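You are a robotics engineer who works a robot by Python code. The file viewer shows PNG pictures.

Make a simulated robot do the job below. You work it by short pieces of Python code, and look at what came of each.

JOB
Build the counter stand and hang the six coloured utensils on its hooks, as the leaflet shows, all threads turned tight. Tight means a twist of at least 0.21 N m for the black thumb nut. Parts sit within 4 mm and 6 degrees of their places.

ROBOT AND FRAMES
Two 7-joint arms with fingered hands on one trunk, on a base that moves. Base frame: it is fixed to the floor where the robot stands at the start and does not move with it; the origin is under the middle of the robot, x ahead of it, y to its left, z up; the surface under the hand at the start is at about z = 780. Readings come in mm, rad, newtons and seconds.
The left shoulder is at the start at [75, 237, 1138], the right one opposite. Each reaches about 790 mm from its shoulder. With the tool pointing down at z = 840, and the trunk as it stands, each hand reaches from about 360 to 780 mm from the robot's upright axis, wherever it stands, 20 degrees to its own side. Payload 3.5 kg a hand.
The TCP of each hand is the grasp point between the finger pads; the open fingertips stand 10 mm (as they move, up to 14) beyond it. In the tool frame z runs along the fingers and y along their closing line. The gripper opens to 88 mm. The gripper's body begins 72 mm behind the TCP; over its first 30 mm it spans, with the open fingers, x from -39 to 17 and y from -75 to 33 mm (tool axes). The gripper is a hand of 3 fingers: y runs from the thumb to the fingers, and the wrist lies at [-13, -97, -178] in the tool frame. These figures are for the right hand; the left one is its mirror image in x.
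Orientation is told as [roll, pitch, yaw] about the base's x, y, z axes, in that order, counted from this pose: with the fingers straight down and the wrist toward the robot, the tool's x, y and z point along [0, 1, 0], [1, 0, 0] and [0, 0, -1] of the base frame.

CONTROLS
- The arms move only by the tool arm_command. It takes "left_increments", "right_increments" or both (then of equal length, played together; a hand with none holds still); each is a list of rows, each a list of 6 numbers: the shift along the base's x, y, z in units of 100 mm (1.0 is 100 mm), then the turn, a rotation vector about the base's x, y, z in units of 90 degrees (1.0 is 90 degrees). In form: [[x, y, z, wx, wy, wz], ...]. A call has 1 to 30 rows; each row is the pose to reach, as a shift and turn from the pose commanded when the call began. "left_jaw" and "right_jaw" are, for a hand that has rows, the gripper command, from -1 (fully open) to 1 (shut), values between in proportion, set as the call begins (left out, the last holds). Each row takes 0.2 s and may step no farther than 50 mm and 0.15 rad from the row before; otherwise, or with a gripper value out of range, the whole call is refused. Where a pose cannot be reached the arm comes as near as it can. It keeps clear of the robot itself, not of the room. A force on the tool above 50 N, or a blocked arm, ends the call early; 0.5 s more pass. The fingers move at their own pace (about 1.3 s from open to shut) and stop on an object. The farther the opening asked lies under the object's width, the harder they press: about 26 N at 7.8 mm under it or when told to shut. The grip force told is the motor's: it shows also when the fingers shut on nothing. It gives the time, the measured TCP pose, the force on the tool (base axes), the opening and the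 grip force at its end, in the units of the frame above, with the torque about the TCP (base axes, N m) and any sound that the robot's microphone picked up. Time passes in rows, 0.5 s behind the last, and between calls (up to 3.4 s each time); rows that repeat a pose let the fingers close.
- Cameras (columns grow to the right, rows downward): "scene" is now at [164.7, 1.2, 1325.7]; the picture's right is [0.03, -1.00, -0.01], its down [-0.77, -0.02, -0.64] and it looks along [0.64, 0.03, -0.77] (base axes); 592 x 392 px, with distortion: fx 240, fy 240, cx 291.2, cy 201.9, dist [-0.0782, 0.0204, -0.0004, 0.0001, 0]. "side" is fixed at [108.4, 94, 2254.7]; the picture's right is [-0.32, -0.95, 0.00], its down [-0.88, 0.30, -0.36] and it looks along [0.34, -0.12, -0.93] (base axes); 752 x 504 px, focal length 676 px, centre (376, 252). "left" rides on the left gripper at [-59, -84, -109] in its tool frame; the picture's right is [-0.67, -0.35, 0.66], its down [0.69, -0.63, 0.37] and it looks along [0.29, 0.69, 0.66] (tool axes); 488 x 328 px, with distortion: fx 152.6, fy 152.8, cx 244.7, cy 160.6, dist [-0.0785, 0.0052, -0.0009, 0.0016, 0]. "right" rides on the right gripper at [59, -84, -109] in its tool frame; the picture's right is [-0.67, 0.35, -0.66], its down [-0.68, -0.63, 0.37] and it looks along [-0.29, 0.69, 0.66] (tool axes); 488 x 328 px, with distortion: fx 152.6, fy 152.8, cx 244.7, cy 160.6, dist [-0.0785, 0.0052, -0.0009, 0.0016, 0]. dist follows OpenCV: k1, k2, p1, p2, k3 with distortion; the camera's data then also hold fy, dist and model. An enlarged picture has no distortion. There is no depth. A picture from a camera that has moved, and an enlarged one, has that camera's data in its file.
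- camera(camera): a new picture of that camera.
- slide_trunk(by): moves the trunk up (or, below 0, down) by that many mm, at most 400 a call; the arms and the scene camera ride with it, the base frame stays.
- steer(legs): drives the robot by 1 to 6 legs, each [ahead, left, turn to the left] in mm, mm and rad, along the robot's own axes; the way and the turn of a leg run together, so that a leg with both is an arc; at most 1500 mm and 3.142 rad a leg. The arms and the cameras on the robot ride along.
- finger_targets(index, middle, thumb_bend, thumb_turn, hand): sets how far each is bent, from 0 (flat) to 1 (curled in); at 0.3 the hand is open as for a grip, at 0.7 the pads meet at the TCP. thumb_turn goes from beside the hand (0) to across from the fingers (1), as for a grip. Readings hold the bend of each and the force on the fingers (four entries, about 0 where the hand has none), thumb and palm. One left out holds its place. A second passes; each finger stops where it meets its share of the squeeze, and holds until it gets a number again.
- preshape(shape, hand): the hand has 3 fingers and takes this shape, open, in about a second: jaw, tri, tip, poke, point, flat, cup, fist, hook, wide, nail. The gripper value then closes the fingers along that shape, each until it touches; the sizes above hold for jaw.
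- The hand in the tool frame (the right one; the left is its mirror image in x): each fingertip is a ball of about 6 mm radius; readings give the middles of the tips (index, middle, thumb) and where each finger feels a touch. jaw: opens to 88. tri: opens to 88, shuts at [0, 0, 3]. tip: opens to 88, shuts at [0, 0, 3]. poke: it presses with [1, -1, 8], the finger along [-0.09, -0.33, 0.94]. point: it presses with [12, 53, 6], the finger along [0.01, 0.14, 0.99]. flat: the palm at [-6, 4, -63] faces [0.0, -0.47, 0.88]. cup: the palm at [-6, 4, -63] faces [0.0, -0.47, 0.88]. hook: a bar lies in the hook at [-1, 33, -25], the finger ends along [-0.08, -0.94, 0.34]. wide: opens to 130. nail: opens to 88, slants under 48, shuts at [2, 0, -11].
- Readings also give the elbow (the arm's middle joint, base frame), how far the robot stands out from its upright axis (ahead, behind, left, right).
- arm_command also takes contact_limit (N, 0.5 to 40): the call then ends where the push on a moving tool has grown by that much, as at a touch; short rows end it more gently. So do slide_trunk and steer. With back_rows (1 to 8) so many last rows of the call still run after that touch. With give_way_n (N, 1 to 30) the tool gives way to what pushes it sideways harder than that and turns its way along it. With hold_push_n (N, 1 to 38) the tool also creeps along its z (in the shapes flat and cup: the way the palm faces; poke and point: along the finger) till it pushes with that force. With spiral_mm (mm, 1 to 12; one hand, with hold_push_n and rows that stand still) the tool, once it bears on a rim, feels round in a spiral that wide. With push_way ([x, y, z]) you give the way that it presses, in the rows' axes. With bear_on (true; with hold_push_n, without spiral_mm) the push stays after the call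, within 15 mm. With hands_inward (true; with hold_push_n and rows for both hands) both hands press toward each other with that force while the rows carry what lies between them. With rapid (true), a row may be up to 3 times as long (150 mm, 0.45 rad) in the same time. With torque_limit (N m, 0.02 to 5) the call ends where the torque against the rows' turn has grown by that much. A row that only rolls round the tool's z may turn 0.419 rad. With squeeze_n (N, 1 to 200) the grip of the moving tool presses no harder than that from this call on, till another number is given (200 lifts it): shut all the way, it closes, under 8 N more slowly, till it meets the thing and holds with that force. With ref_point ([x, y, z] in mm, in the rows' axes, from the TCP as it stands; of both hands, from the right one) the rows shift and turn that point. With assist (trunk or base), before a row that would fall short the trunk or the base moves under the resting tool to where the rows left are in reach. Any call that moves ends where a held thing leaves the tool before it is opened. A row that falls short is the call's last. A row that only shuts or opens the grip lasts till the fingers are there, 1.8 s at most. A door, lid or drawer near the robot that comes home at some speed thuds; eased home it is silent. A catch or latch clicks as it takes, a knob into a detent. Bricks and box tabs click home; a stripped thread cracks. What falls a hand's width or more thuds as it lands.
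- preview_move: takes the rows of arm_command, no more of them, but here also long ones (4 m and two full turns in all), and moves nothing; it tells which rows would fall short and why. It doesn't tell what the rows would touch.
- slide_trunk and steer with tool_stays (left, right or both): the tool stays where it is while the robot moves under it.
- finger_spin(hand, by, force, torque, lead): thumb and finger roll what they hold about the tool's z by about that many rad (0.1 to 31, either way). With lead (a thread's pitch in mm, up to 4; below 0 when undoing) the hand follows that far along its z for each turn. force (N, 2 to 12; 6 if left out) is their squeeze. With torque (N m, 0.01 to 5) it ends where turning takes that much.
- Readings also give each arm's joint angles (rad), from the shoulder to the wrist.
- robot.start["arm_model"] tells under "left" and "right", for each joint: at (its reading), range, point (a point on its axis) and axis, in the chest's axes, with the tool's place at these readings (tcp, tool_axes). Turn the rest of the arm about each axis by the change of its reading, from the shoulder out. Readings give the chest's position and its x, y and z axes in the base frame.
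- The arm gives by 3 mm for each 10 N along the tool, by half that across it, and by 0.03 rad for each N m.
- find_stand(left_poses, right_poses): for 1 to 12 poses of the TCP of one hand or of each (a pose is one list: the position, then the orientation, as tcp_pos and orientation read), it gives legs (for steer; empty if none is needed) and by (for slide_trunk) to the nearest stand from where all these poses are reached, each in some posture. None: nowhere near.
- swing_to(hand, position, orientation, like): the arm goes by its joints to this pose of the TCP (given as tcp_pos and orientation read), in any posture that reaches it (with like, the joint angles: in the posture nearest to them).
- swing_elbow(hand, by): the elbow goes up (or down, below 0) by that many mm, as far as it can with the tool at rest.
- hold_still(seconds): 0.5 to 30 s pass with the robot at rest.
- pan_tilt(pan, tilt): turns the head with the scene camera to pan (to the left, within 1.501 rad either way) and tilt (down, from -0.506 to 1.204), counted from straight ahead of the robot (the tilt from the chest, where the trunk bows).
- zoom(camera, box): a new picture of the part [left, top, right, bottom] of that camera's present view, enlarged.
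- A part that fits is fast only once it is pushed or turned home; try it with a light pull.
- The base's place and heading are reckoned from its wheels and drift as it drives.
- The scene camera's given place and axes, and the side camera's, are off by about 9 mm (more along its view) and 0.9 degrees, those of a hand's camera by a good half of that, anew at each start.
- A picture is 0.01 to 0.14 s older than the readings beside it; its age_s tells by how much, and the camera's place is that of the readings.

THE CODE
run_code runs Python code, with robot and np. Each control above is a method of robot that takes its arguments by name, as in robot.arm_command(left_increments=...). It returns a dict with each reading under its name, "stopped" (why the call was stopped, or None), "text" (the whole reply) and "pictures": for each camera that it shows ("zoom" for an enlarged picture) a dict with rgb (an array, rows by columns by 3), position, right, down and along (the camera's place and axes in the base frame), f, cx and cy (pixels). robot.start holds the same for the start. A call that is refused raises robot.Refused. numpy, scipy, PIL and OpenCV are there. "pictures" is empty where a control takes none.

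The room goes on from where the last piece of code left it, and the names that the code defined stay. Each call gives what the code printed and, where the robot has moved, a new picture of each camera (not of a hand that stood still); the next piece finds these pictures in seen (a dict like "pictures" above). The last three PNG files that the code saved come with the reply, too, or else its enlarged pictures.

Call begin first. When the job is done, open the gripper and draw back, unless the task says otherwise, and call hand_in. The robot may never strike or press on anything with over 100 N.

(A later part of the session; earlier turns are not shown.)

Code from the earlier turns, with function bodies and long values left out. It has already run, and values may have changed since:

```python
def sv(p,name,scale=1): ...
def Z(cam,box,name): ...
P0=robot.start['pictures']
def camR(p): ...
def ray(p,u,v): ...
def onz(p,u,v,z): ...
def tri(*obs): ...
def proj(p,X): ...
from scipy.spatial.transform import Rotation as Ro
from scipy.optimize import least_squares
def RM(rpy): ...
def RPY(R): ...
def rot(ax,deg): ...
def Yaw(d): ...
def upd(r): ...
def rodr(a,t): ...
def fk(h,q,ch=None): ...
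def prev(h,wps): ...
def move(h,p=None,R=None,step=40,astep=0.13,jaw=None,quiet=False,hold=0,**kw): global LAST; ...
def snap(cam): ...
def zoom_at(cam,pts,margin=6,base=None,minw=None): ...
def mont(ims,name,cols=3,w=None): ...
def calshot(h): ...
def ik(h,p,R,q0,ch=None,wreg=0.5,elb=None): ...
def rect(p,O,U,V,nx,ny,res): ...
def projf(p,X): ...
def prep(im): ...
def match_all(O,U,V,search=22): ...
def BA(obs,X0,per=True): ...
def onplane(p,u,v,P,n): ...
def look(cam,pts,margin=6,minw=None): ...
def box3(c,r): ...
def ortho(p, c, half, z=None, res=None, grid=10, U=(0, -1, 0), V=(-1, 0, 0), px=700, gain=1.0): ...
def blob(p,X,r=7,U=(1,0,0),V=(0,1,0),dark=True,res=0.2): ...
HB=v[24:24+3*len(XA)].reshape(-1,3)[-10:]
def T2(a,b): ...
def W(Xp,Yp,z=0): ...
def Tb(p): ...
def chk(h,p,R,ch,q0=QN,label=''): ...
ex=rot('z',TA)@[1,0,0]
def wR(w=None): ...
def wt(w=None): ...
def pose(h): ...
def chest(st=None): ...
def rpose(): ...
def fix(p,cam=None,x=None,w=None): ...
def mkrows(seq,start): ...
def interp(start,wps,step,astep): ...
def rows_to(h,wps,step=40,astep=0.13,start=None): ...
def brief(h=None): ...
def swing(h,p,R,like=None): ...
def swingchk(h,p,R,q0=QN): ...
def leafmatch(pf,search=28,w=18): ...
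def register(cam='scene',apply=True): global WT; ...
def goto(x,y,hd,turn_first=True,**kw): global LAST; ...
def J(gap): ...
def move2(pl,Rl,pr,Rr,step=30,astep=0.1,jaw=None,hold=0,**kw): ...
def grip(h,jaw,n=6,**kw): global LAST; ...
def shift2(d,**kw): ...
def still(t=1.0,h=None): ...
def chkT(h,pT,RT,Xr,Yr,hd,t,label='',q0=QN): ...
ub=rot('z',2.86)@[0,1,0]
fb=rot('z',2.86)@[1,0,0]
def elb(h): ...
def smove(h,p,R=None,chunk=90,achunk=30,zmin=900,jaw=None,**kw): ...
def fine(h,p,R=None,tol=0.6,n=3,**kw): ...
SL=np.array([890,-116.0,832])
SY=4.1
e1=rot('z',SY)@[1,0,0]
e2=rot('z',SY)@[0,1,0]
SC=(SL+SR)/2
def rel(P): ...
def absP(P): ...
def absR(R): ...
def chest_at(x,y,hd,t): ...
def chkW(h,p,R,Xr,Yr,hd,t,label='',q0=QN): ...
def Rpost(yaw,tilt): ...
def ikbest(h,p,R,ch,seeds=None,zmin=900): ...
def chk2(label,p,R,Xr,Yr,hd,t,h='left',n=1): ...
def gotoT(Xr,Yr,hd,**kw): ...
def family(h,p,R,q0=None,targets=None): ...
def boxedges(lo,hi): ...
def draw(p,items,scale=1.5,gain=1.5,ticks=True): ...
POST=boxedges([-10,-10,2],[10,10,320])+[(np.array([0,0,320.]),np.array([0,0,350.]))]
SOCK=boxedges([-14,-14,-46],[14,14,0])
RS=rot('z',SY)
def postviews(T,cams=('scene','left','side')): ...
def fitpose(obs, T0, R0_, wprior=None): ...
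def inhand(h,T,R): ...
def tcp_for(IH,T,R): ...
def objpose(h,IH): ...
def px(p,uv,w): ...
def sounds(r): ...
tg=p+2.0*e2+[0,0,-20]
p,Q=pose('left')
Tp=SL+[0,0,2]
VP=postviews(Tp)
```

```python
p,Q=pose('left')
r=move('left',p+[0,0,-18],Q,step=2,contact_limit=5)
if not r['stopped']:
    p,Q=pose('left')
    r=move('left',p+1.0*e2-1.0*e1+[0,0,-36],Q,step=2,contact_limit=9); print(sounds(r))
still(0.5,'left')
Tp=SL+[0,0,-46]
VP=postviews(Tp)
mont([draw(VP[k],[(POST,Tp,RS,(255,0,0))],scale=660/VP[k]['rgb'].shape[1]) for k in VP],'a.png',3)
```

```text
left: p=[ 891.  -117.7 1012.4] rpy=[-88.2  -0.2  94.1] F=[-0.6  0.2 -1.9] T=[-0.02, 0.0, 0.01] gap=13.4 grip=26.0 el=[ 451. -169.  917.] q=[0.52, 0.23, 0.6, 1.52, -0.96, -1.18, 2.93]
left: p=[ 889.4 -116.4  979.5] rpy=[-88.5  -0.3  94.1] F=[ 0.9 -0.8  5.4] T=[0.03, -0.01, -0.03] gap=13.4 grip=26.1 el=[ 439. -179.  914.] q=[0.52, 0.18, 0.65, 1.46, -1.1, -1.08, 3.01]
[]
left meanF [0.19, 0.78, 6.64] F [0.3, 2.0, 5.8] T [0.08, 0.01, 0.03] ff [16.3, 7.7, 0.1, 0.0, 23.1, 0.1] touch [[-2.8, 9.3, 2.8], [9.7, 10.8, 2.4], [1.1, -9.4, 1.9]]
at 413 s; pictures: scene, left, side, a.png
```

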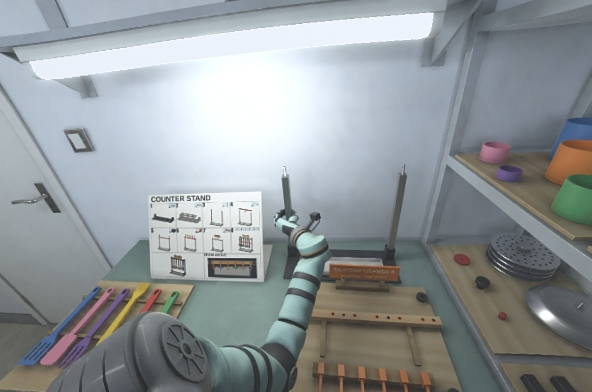

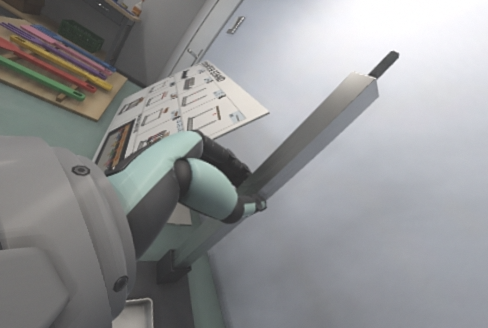

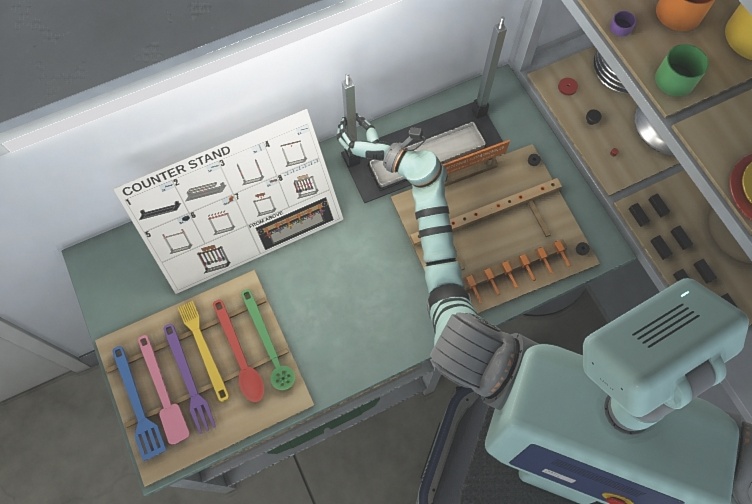

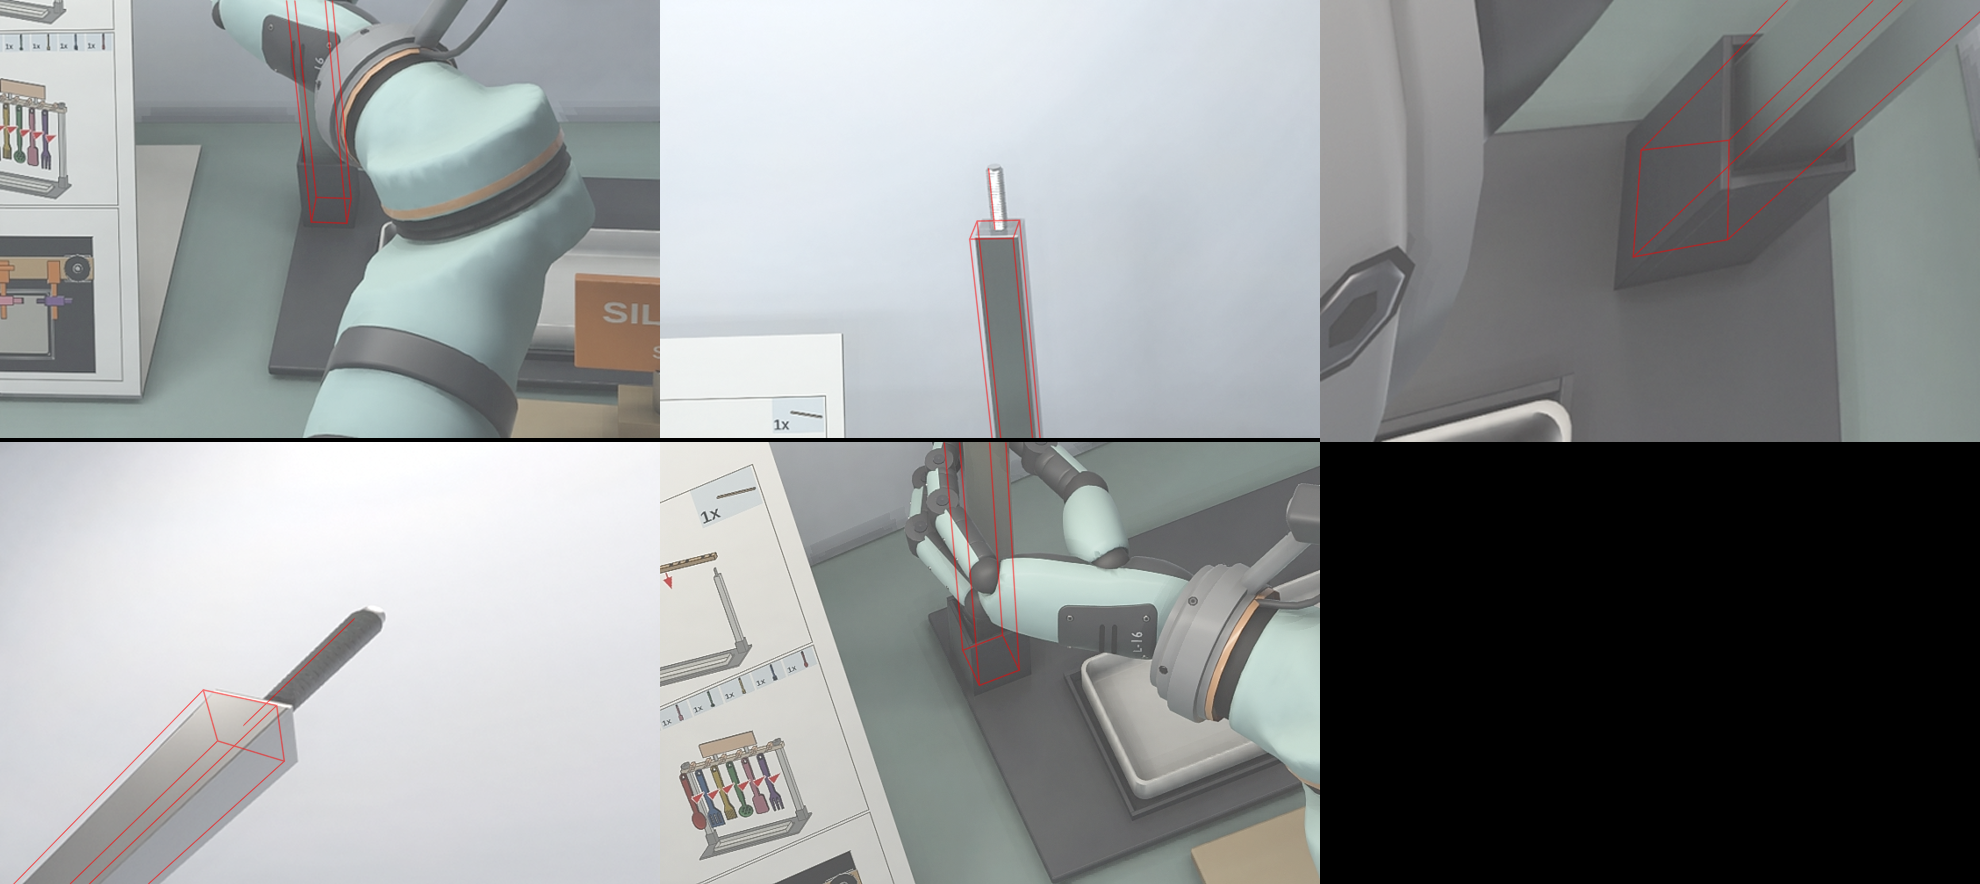

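```python
p,Q=pose('left')
r=move('left',p+[0,0,-3],Q,step=1,contact_limit=8); print(sounds(r)); still(0.5,'left')
p,Q=pose('left'); move('left',p+[0,0,5],Q,step=1,quiet=True)
grip('left',J(44),4)
p,Q=pose('left')
move('left',p-45*e1+[0,0,25],Q,step=10,contact_limit=4)
smove('left',[800,-170,1090],Rpost(SY+75,10))
upd(robot.hold_still(seconds=0.5))
VP={c:look(c,box3(Tp+[0,0,335],25),2) for c in('scene','left','side')}
mont([draw(VP[k],[(POST,Tp,RS,(255,0,0))],scale=660/VP[k]['rgb'].shape[1]) for k in VP],'a.png',3)
```

```text
left: p=[ 890.2 -116.9  976.5] rpy=[-88.5  -0.2  94.1] F=[0.1 0.  5.9] T=[-0.02, -0.02, 0.01] gap=12.4 grip=26.3 el=[ 442. -181.  912.] q=[0.53, 0.16, 0.67, 1.45, -1.12, -1.06, 3.01]
[]
left meanF [0.08, 0.23, 5.69] F [-0.2, -0.1, 4.3] T [-0.09, -0.01, 0.04] ff [15.3, 8.0, 0.0, 0.1, 23.6, 0.1] touch [[-9.1, 10.7, 3.2], [9.8, 11.1, 3.3], [-2.0, -8.5, 2.0]]
left: p=[ 890.7 -115.3  977.1] rpy=[-88.2  -0.1  94.1] F=[-0.4 -0.1 -1.2] T=[0.0, 0.03, -0.01] gap=43.5 grip=0.0 el=[ 444. -181.  914.] q=[0.53, 0.17, 0.68, 1.45, -1.12, -1.06, 3.0]
   tips [[-4.9, 28.2, 4.3], [8.6, 28.3, 3.2], [0.5, -29.6, 3.1]] ff [0.1, 0.1, 0.0, 0.1, 0.1, 0.0] []
left: p=[ 845.2 -119.5 1003.9] rpy=[-88.2  -0.1  94.1] F=[0.1 0.4 0.1] T=[0.0, -0.03, -0.05] gap=43.5 grip=0.0 el=[ 408. -192.  899.] q=[0.47, 0.06, 0.67, 1.71, -1.04, -1.1, 2.83]
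left: p=[ 798.5 -171.9 1090.6] rpy=[-79.8   0.2  79.1] F=[-0.2  0.5 -0.3] T=[-0.03, 0.0, 0.02] gap=43.5 grip=0.1 el=[ 415. -187.  903.] q=[0.47, 0.09, 0.53, 2.14, -0.44, -1.43, 2.29]
at 425 s; pictures: scene, left, side, a.png
```

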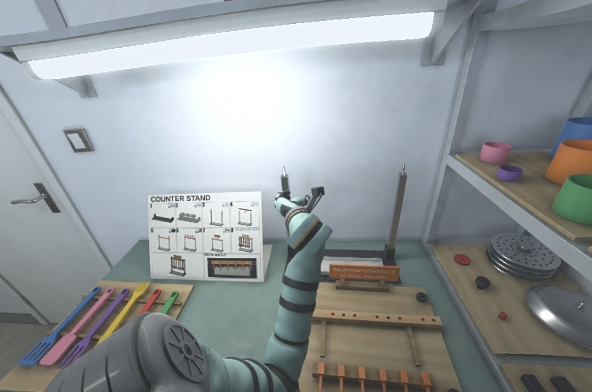

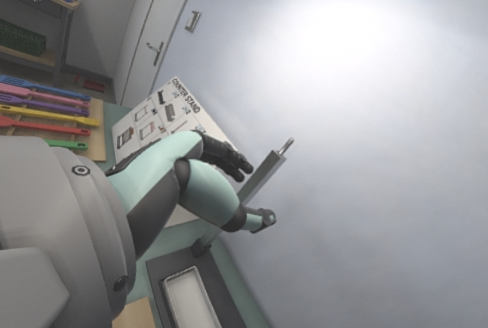

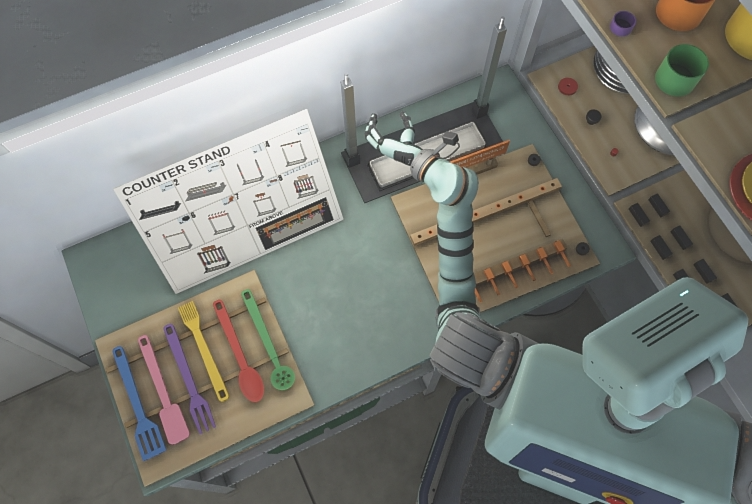

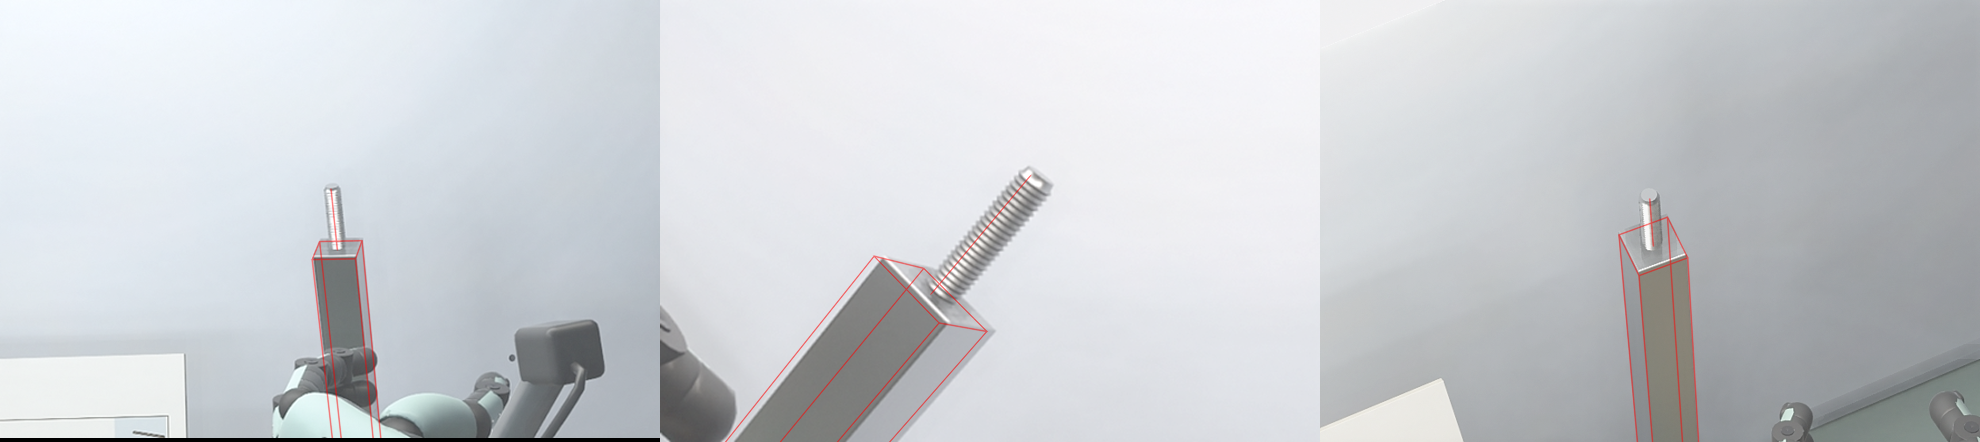

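```python
BC=HB.mean(0); print(BC)
smove('left',[760,-260,1090],Rpost(SY+40,25))
q=swingchk('left',BC+[0,0,110],Yaw(2.86),[0.9,1.0,-0.9,2.0,1.4,-2.2,2.5])
```

```text
[ 648.7 -366.9  811.6]
elbow raised [ 425. -151.  898.] [457. -49. 930.]
left: p=[ 758.3 -261.1 1091.1] rpy=[-64.6   0.2  43.9] F=[0.2 0.3 0.7] T=[0.0, 0.0, 0.03] gap=43.5 grip=0.0 el=[470. -46. 943.] q=[0.3, 0.62, 0.3, 2.31, 0.59, -1.87, 2.45]
[0.89, 1.09, -0.87, 2.07, 1.43, -2.21, 2.53] 0.0029450414222269195
  tcp [ 756. -258. 1092.] el [471. -44. 942.] wr [ 571. -206. 1157.]
  tcp [ 733. -332. 1077.] el [499. -54. 962.] wr [ 566. -251. 1160.]
  tcp [ 704. -383. 1052.] el [523. -63. 985.] wr [ 558. -290. 1158.]
  tcp [ 677. -411. 1020.] el [ 544.  -69. 1011.] wr [ 550. -321. 1150.]
  tcp [ 658. -416.  984.] el [ 561.  -73. 1037.] wr [ 545. -343. 1136.]
  tcp [ 649. -400.  950.] el [ 574.  -75. 1065.] wr [ 545. -356. 1119.]
  tcp [ 649. -367.  922.] el [ 584.  -74. 1093.] wr [ 551. -359. 1099.]
at 428 s; pictures: scene, left, side
```

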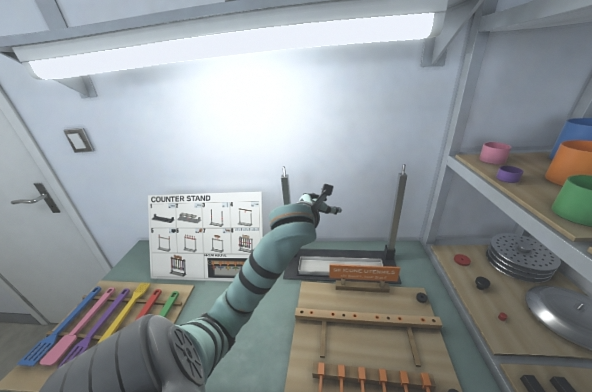

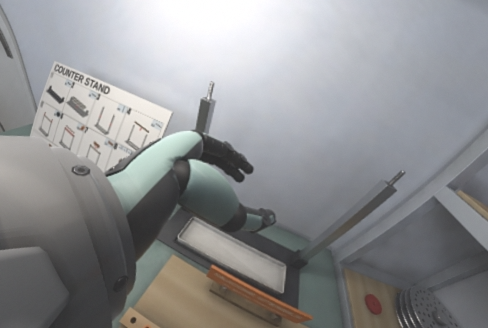

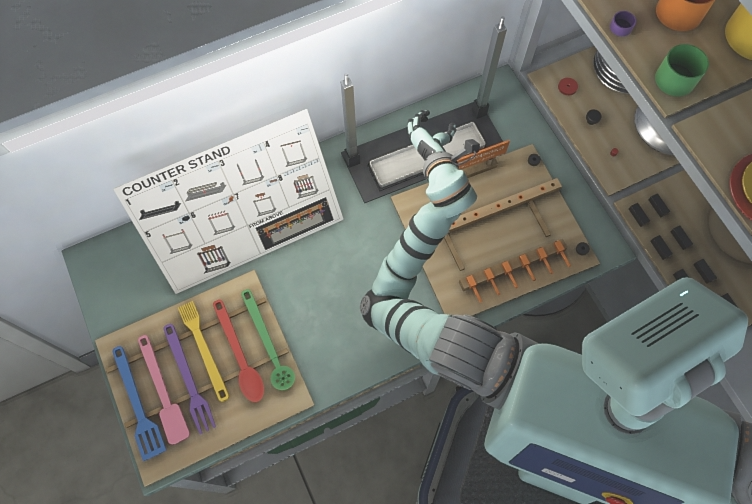

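```python
swing('left',BC+[0,0,110],Yaw(2.86),q)
smove('left',BC+[0,-1,30],Yaw(2.86),jaw=J(40),chunk=45)
upd(robot.pan_tilt(pan=0.7,tilt=0.65)); upd(robot.hold_still(seconds=0.5))
a=look('left',box3(BC,60)); b=look('scene',box3(BC-175*ub,25))
mont([ortho(a,BC,(100,30),px=900,U=-ub,V=-fb,grid=5), ortho(b,BC-175*ub-11.5*fb,(30,20),px=600,U=-ub,V=(0,0,-1),grid=5)],'a.png',1)
```

```text
left: p=[ 649.1 -367.   921.2] rpy=[0.  0.  3.1] F=[ 0.7 -0.7  0. ] T=[0.01, 0.02, 0.02] gap=43.5 grip=0.1 el=[ 585.  -72. 1093.] q=[0.88, 1.09, -0.85, 2.09, 1.44, -2.22, 2.54]
left: p=[ 647.6 -367.7  841.1] rpy=[0.1 0.1 2.5] F=[ 0.9  0.3 -0.2] T=[-0.01, 0.01, -0.01] gap=39.6 grip=0.0 el=[ 567.  -73. 1050.] q=[0.75, 1.0, -0.92, 1.97, 1.13, -2.02, 2.43]
at 432 s; pictures: scene, left, side, a.png
```

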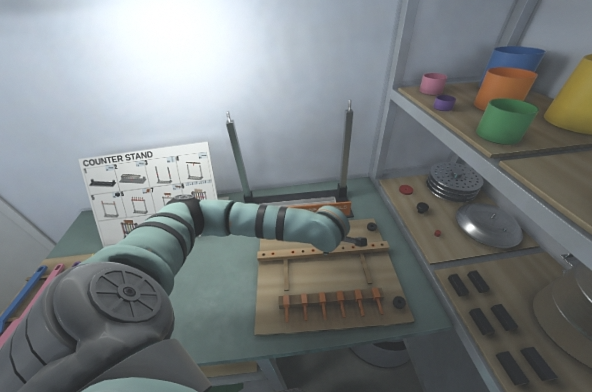

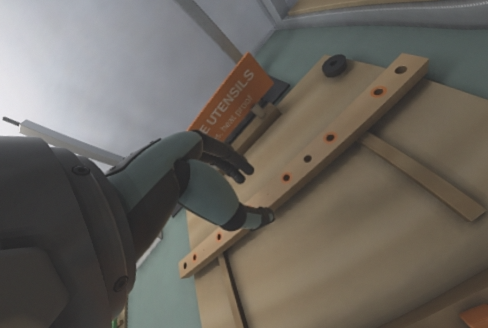

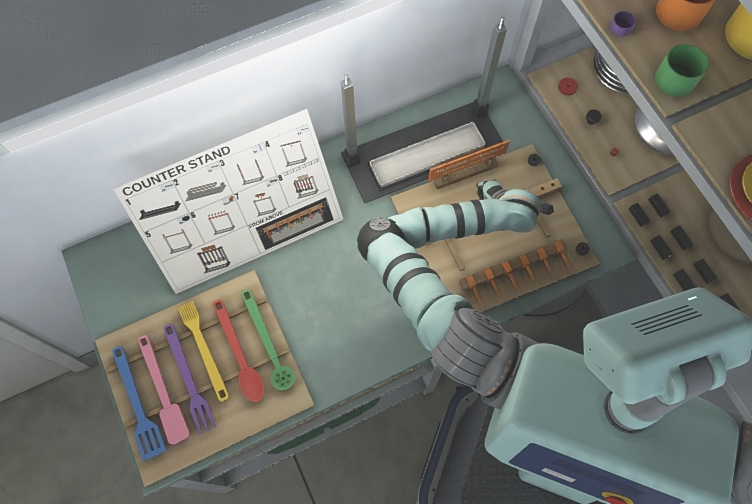

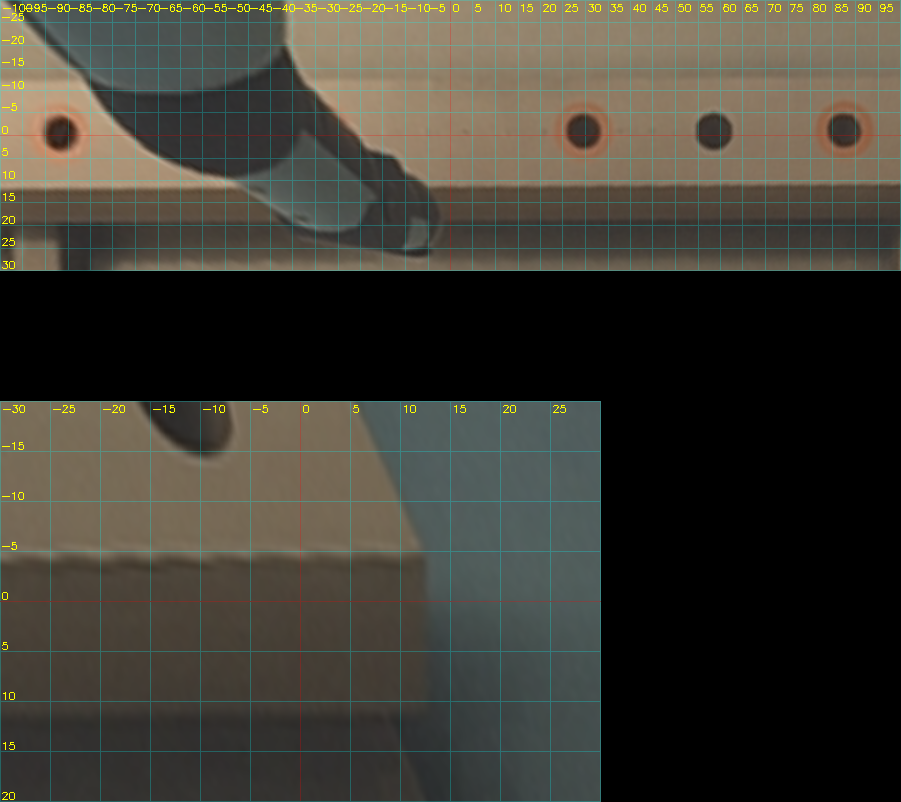

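```python
r=move('left',BC+[0.5,-1,-5],Yaw(2.86),step=6,contact_limit=4)
if not r['stopped']:
    grip('left',1.0,6,squeeze_n=200)
    p,R=pose('left')
    move('left',p+[0,0,50],R,step=6,contact_limit=12)
    still(1,'left')
wps=[([660,-340,980],Yaw(3)),([740,-300,1130],Yaw(4)),([820,-292,1185],Yaw(SY)),(SC+[0,0,353],Yaw(SY)),(SC+[0,0,330],Yaw(SY))]
print(prev('left',wps))
```

```text
left: p=[ 649.7 -368.3  805.6] rpy=[ 0.1 -0.2  2.9] F=[-0.5  0.9 -0.1] T=[0.01, 0.02, -0.01] gap=39.6 grip=0.0 el=[ 562.  -79. 1030.] q=[0.72, 0.95, -0.96, 1.89, 1.01, -1.93, 2.4]
left: p=[ 649.6 -368.4  805.6] rpy=[ 0.1 -0.2  2.9] F=[-0.5 -0.5 -0.5] T=[0.02, -0.04, 0.05] gap=16.1 grip=26.6 el=[ 562.  -79. 1030.] q=[0.72, 0.95, -0.96, 1.89, 1.01, -1.93, 2.4]
   tips [[-8.8, 13.3, 2.8], [7.0, 14.7, 2.4], [0.6, -15.4, 1.8]] ff [15.7, 10.0, 0.0, 0.0, 25.8, 0.0] [('left_touch', [[-9.1, 9.9, 3.0], [7.4, 11.8, 3.6], [-0.3, -13.2, 2.0]])]
left: p=[ 650.9 -368.4  855.7] rpy=[ 0.  -0.2  2.9] F=[ 0.8  0.  -1.4] T=[0.03, 0.02, -0.01] gap=15.1 grip=25.8 el=[ 575.  -74. 1054.] q=[0.77, 1.01, -0.91, 1.99, 1.18, -2.06, 2.45]
left meanF [-0.06, 0.13, -0.84] F [-0.2, 0.5, -0.2] T [-0.03, 0.02, -0.01] ff [16.4, 8.4, 0.0, 0.1, 24.8, 0.0] touch [[-3.8, 12.3, 4.4], [9.1, 11.8, 3.3], [-0.4, -12.9, 2.0]]
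every row is in reach
left fingertips at the last pose, as now bent (base frame): [[911.0, -283.0, 1158.0], [911.0, -270.0, 1159.0], [881.0, -282.0, 1160.0]]
at 440 s; pictures: scene, left, side
```

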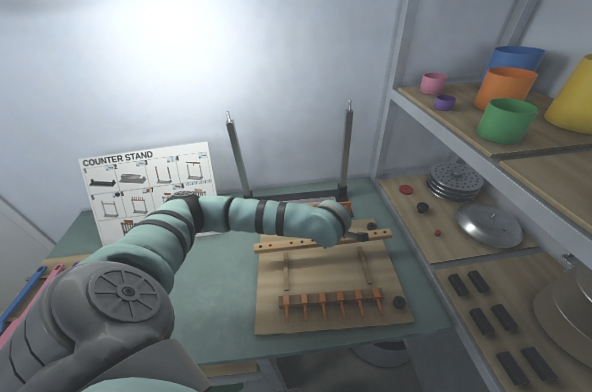

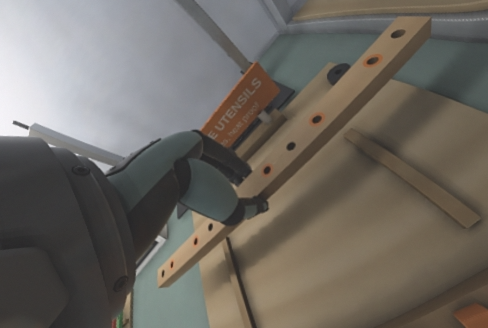

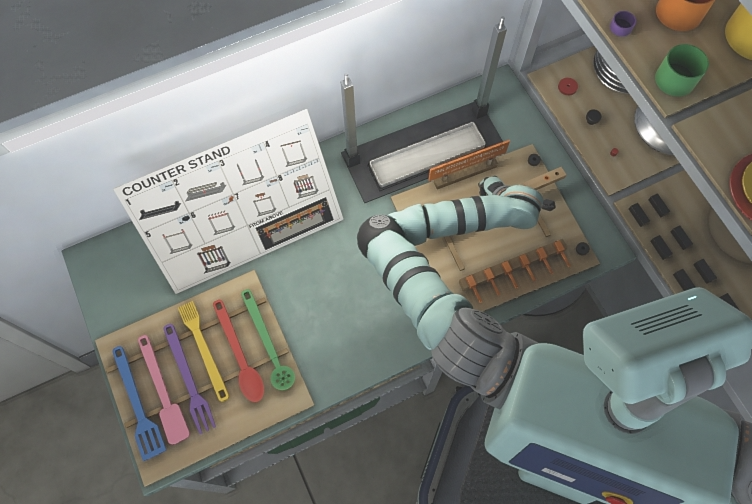

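```python
upd(robot.pan_tilt(pan=0.8,tilt=0.3)); ps=fix(snap('scene'),'scene'); sv(ps,'a.png',1.5)
g=ps['rgb'].astype(int).min(2); col=g[:140,300]; ys=np.where(col>235)[0]; print(ys.min(),ys.max())
sd_=fix(snap('side'),'side'); col=sd_['rgb'].astype(int).min(2)[:160,150]; y2=np.where(col>235)[0]; print(y2.min(),y2.max())
print(np.array(col[70:130]))
```

```text
77 96
98 98
[148 149 149 150 152 158 167 171 177 180 186 190 196 200 203 209 222 217 217 218 219 219 217 218 217 218 217 217 239 235 234 233 231 231 228 227 226 225 224
 224 224 223 222 220 221 219 219 219 219 218 218 218 217 217 216 215 214 213 211 211]
at 441 s; pictures: scene, side, a.png
```

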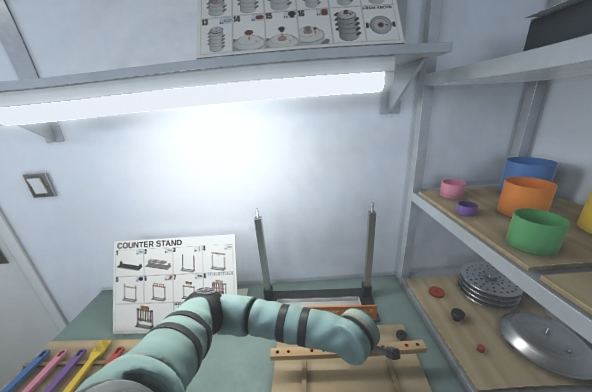

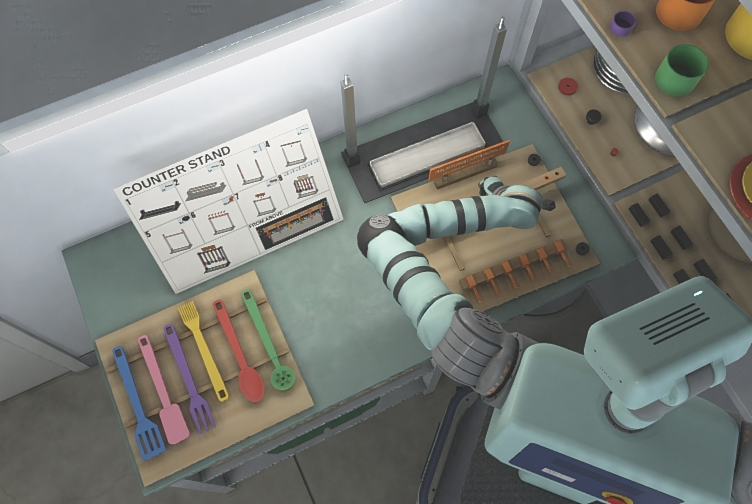

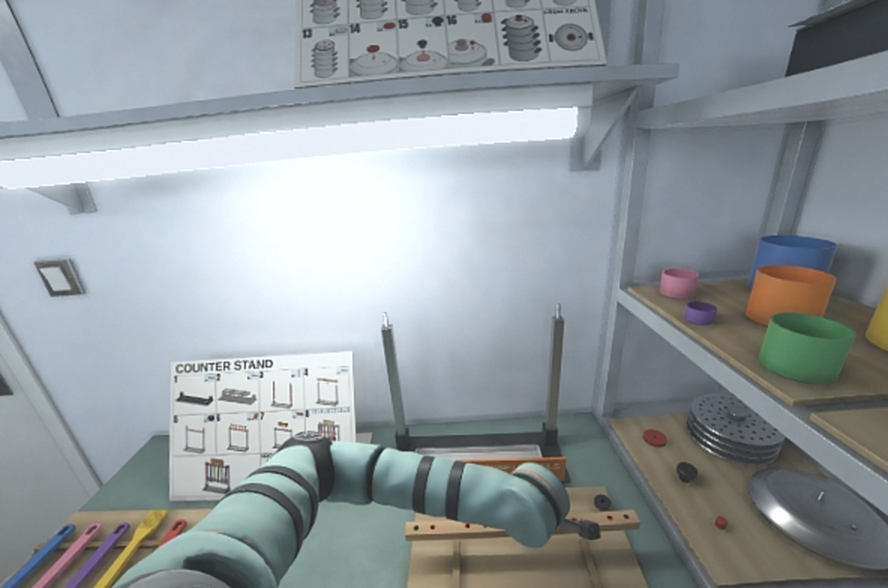

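```python
o,d=ray(ps,300,97); oT,dT=Tb(o),Tb(d); print(oT,[(X,round((oT+dT*(X-oT[0])/dT[0])[2])) for X in(600,700,800,900)])
o,d=ray(sd_,150,108); oT2,dT2=Tb(o),Tb(d); print([(X,round((oT2+dT2*(X-oT2[0])/dT2[0])[2])) for X in(600,700,800,900)])
print('bracket foot',Tb(onplane(ps,585/1.5,168/1.5,W(958,0,0),ex)))
```

```text
[ 211.7 -335.3 1416.5] [(600, 1429), (700, 1432), (800, 1435), (900, 1438)]
[(600, 1620), (700, 1488), (800, 1357), (900, 1225)]
bracket foot [ 958.  -634.3 1382.6]
at 441 s; pictures: none, as the robot has not moved
```

```python
p0s=fix(dict(P0['scene'],wt=np.zeros(3)),'scene'); o,d=ray(p0s,205,38); wr=np.array([552.6-97,93.7+13,1021+178]); print('dist of silhouette ray from wrist point',np.linalg.norm(np.cross(wr-o,d)))
wps=[([660,-340,980],Yaw(3)),([740,-300,1110],Yaw(4)),([820,-292,1166],Yaw(SY)),(SC-30*e1+[0,0,332],Yaw(SY))]
for p,R in wps:
    r=smove('left',p,R,step=25)
    if r['stopped']: break
upd(robot.pan_tilt(pan=0.85,tilt=0.35)); still(1,'left')
BAR=boxedges([-12,-189,-16],[12,189,0])
def circ(c,r,n=16): 
    a=np.linspace(0,2*np.pi,n+1); P=np.array(c)+r*np.stack([np.cos(a),np.sin(a),0*a],1); return list(zip(P[:-1],P[1:]))
HY=[172,145,87,58,29,-29,-58,-87,-145,-172]
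BARH=BAR+circ([0,172,0],4.5)+circ([0,-172,0],4.5)
p,Q=pose('left'); Tb0=p+[0,1,5]
def endviews(T,cams=('scene','left','side')):
    return {c+k:look(c,box3(T+s_*172*e2+[0,0,-14],[25,25,25]),2) for k,s_ in(('L',1),('R',-1)) for c in cams}
VB2=endviews(Tb0)
mont([draw(v,[(BARH,Tb0,RS,(255,0,0))],scale=660/v['rgb'].shape[1]) for v in VB2.values()],'a.png',3)
```

```text
dist of silhouette ray from wrist point 42.626958213786224
left: p=[ 660.2 -340.3  979.7] rpy=[ 0.  -0.2  3.2] F=[-0.6 -0.3 -1. ] T=[0.01, 0.01, -0.01] gap=14.9 grip=25.5 el=[ 588.  -49. 1139.] q=[0.93, 1.25, -0.77, 2.16, 1.62, -2.25, 2.53]
left: p=[ 742.4 -299.9 1108.8] rpy=[0.  0.  3.8] F=[-0.1  0.3 -0.3] T=[0.01, -0.01, 0.0] gap=14.9 grip=26.1 el=[ 585.  -30. 1198.] q=[1.1, 1.42, -0.58, 1.89, 1.85, -2.24, 2.15]
left: p=[ 820.4 -293.5 1162.7] rpy=[ 0.1 -0.2  4.1] F=[-0.1  0.2 -1.4] T=[-0.02, -0.03, 0.0] gap=15.0 grip=25.6 el=[ 599.  -68. 1204.] q=[1.26, 1.3, -0.55, 1.48, 1.74, -2.25, 1.82]
left: p=[ 872.1 -289.7 1166. ] rpy=[ 0.1 -0.1  4.1] F=[-0.2  0.1 -0.5] T=[-0.02, -0.03, -0.02] gap=15.0 grip=25.7 el=[ 602. -102. 1201.] q=[1.33, 1.19, -0.53, 1.2, 1.54, -2.12, 1.54]
left meanF [-0.09, -0.11, -0.75] F [0.2, -0.4, -0.3] T [-0.01, -0.01, 0.02] ff [16.2, 9.0, 0.0, 0.0, 25.1, 0.0] touch [[-4.0, 11.2, 2.5], [9.9, 11.0, 3.2], [0.5, -12.7, 2.3]]
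at 451 s; pictures: scene, left, side, a.png
```

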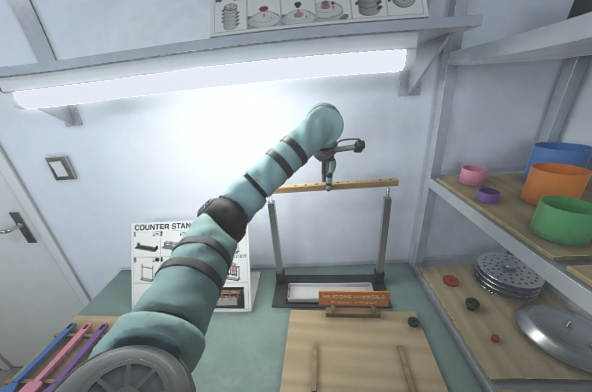

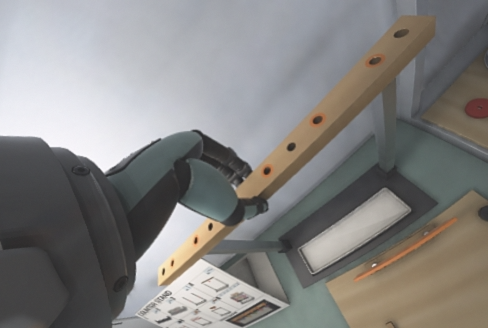

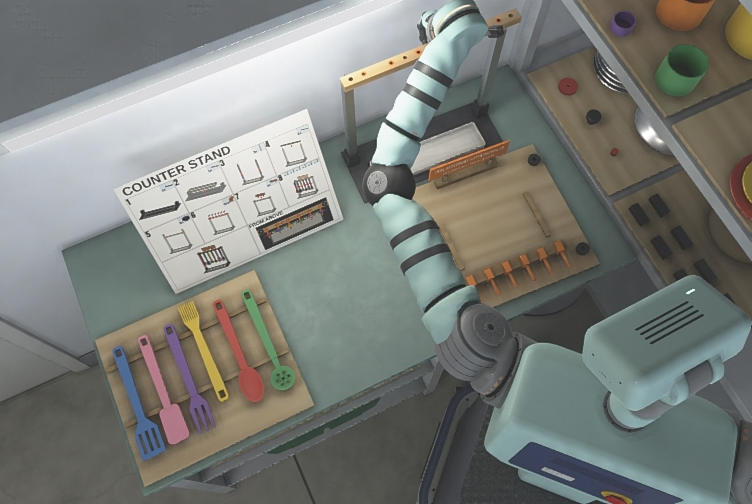

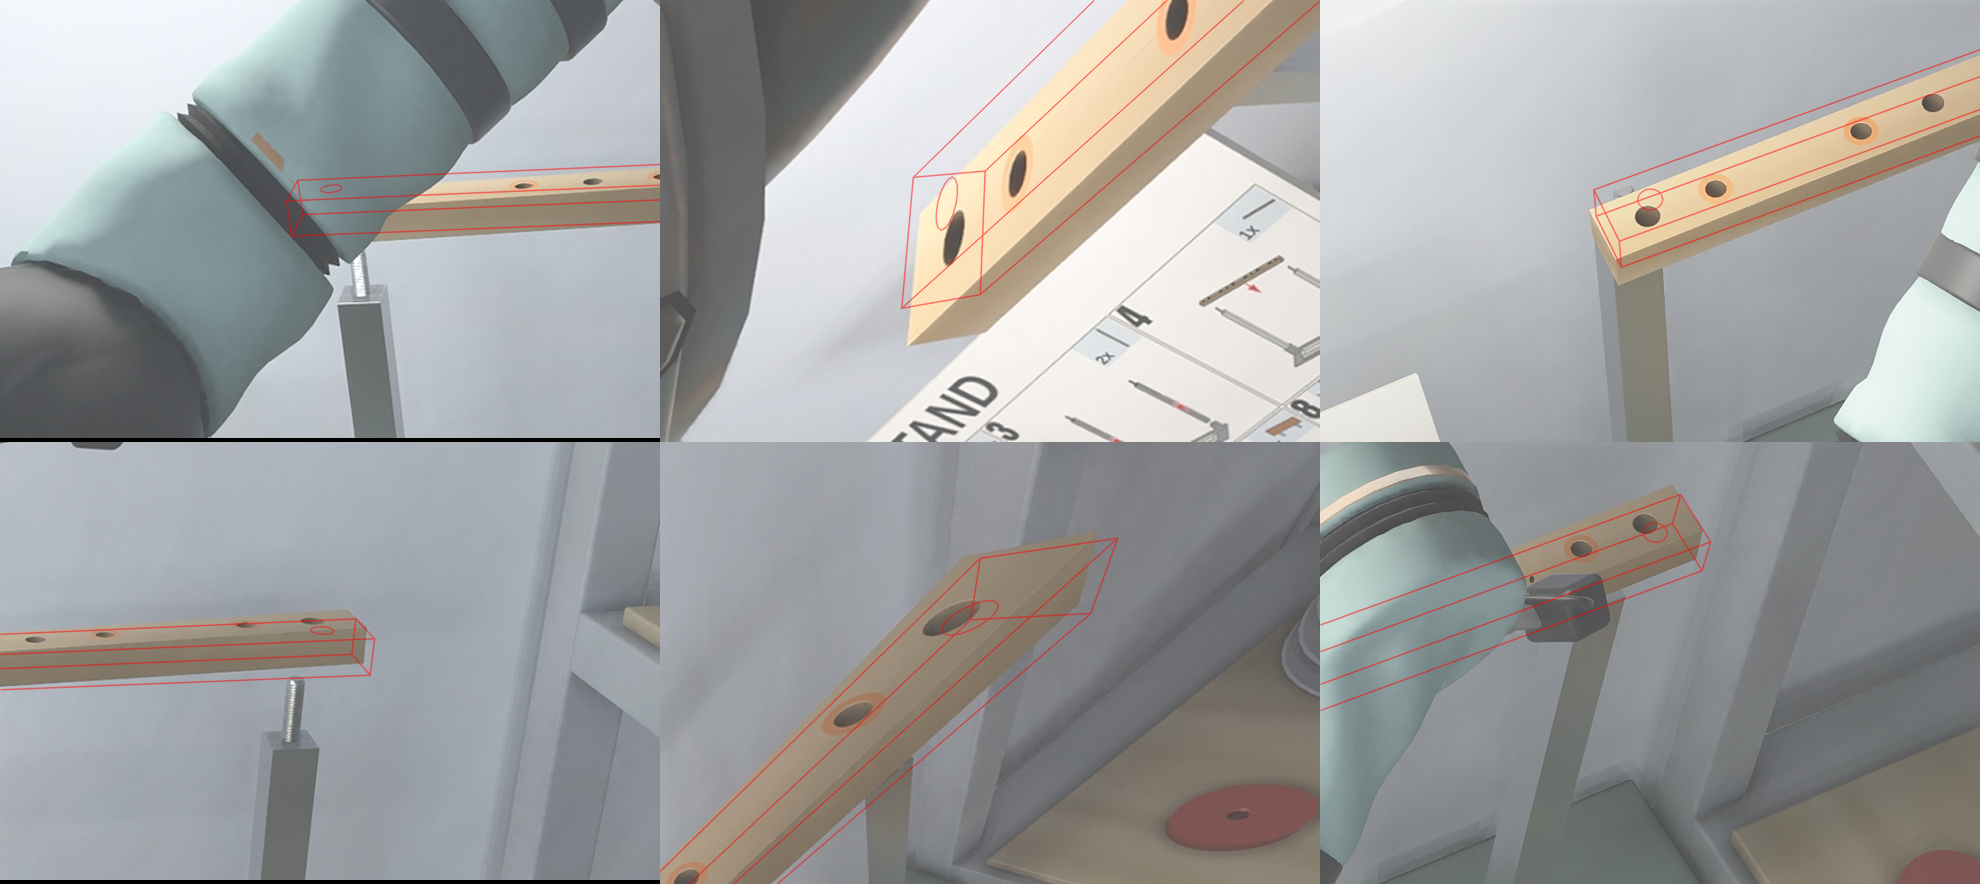

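```python
o=[(VB2['leftL'],(294,238),(0,172,0),660),(VB2['leftL'],(358,173),(0,145,0),660),(VB2['sideL'],(327,216),(0,172,0),660),(VB2['sideL'],(395,189),(0,145,0),660),(VB2['sideL'],(541,131),(0,87,0),660),
(VB2['sceneL'],(524,186),(0,87,0),660),(VB2['sceneR'],(311,179),(0,-172,0),660),(VB2['sceneR'],(246,183),(0,-145,0),660),(VB2['leftR'],(288,177),(0,-172,0),660),(VB2['leftR'],(193,272),(0,-145,0),660),(VB2['sideR'],(325,82),(0,-172,0),660),(VB2['sideR'],(261,107),(0,-145,0),660)]
T,R=fitpose(o,Tb0,RS,wprior=[.01,.01,.01,.01,1,.01])
TOP=np.array([SC[0],SC[1],1138.])
def barrep(T,R):
    print('L',RS.T@(T+R@[0,172,-16]-(TOP+172*e2)),'R',RS.T@(T+R@[0,-172,-16]-(TOP-172*e2)),'roll %.1f'%np.degrees(Ro.from_matrix(RS.T@R).as_rotvec()[1]))
barrep(T,R)
IH=inhand('left',T,R)
def fitbar(T,R,show=True):
    V=endviews(T); obs=[]
    for it in range(2):
        obs=[]
        for k,v in V.items():
            for y in ([172,145,87] if k[-1]=='L' else [-172,-145,-87]):
                X=T+R@[0,y,0]; uv=projf(v,X)[0]; H_,W_=v['rgb'].shape[:2]
                if not(15<uv[0]<W_-15 and 15<uv[1]<H_-15): continue
                try: uvb,Xb,dia=blob(v,X,r=7.5,U=R[:,0],V=R[:,1])
                except Exception: continue
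                if abs(dia-(9 if abs(y)==172 else 7.5))<1.3 and np.linalg.norm(Xb-X)<(9 if 'scene' in k else 5): obs.append((v,uvb,(0,y,0),W_,k))
        def f(x):
            Rn=Ro.from_rotvec(x[3:6]/100).as_matrix()@R; out=[]
            for v,uv,X,w,k in obs:
                P=T+x[:3]+Rn@np.array(X,float)+(x[6:9] if 'left' in k else 0)
                out.append((projf(v,P)[0]-uv)*np.linalg.norm(P-v['position'])/v['f']/0.3)
            return np.concatenate(out+[x*[.01,.01,.01,.01,1,.01,.7,.7,.7]])
        s_=least_squares(f,np.zeros(9),loss='soft_l1'); T=T+s_.x[:3]; R=Ro.from_rotvec(s_.x[3:6]/100).as_matrix()@R
    print([ (o[4],o[2][1]) for o in obs],'rms %.2f'%(np.sqrt(np.mean(s_.fun[:-9]**2))*0.3),'leftcam off',s_.x[6:9]); barrep(T,R)
    if show: mont([draw(v,[(BARH,T,R,(255,0,0)),(circ([0,172,0],4)+circ([0,-172,0],4),TOP,RS,(0,200,0))],scale=660/v['rgb'].shape[1]) for v in V.values()],'a.png',3)
    return T,R
p,Q=tcp_for(IH,TOP+[0,0,16+8],RS)
move('left',p-25*e1,Q,step=5,astep=0.03); move('left',p,Q,step=5,contact_limit=3); fine('left',p,Q); still(1,'left')
T,R=fitbar(*objpose('left',IH))
```

```text
res [[-1.2, -1.7], [-0.9, -0.8], [0.7, 2.3], [1.0, 2.1], [0.4, 2.1], [-1.6, 0.5], [2.3, 0.0], [0.5, 0.5], [-0.7, -1.7], [-3.2, 0.5], [1.0, 0.7], [0.9, 1.3]]
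L [-35.    3.5  13.6] R [-27.7   3.6  20.1] roll 0.1
left: p=[ 879.3 -292.8 1158.1] rpy=[ 0.6 -0.2  2.8] F=[ 0.6 -0.7  0.1] T=[-0.03, -0.01, 0.0] gap=15.0 grip=26.2 el=[ 606. -106. 1200.] q=[1.32, 1.18, -0.53, 1.17, 1.49, -2.06, 1.48]
left: p=[ 904.  -291.2 1155. ] rpy=[ 1.3 -0.1  2.8] F=[-0.6  0.6 -1. ] T=[0.0, 0.03, 0.02] gap=15.4 grip=26.3 el=[ 605. -124. 1204.] q=[1.39, 1.12, -0.55, 0.99, 1.39, -1.97, 1.33]
left: p=[ 904.  -290.5 1155.6] rpy=[ 1.3 -0.1  2.8] F=[ 0.1  0.5 -1.5] T=[-0.01, -0.04, -0.01] gap=16.0 grip=26.0 el=[ 604. -124. 1205.] q=[1.39, 1.12, -0.55, 0.99, 1.4, -1.98, 1.34]
left meanF [0.04, 0.15, -0.96] F [0.7, -0.7, -0.3] T [-0.03, 0.03, 0.01] ff [17.7, 7.6, 0.0, 0.0, 22.9, 0.0] touch [[0.3, 11.3, 3.5], [9.0, 9.1, 1.6], [-4.0, -13.0, 1.5]]
numpy/_core/fromnumeric.py:3860: RuntimeWarning: Mean of empty slice.
  return _methods._mean(a, axis=axis, dtype=dtype,
numpy/_core/_methods.py:144: RuntimeWarning: invalid value encountered in scalar divide
  ret = ret.dtype.type(ret / rcount)
[] rms nan leftcam off [0. 0. 0.]
L [0.2 1.4 7.1] R [-0.   1.4  6.4] roll 0.1
at 456 s; pictures: scene, left, side, a.png
```

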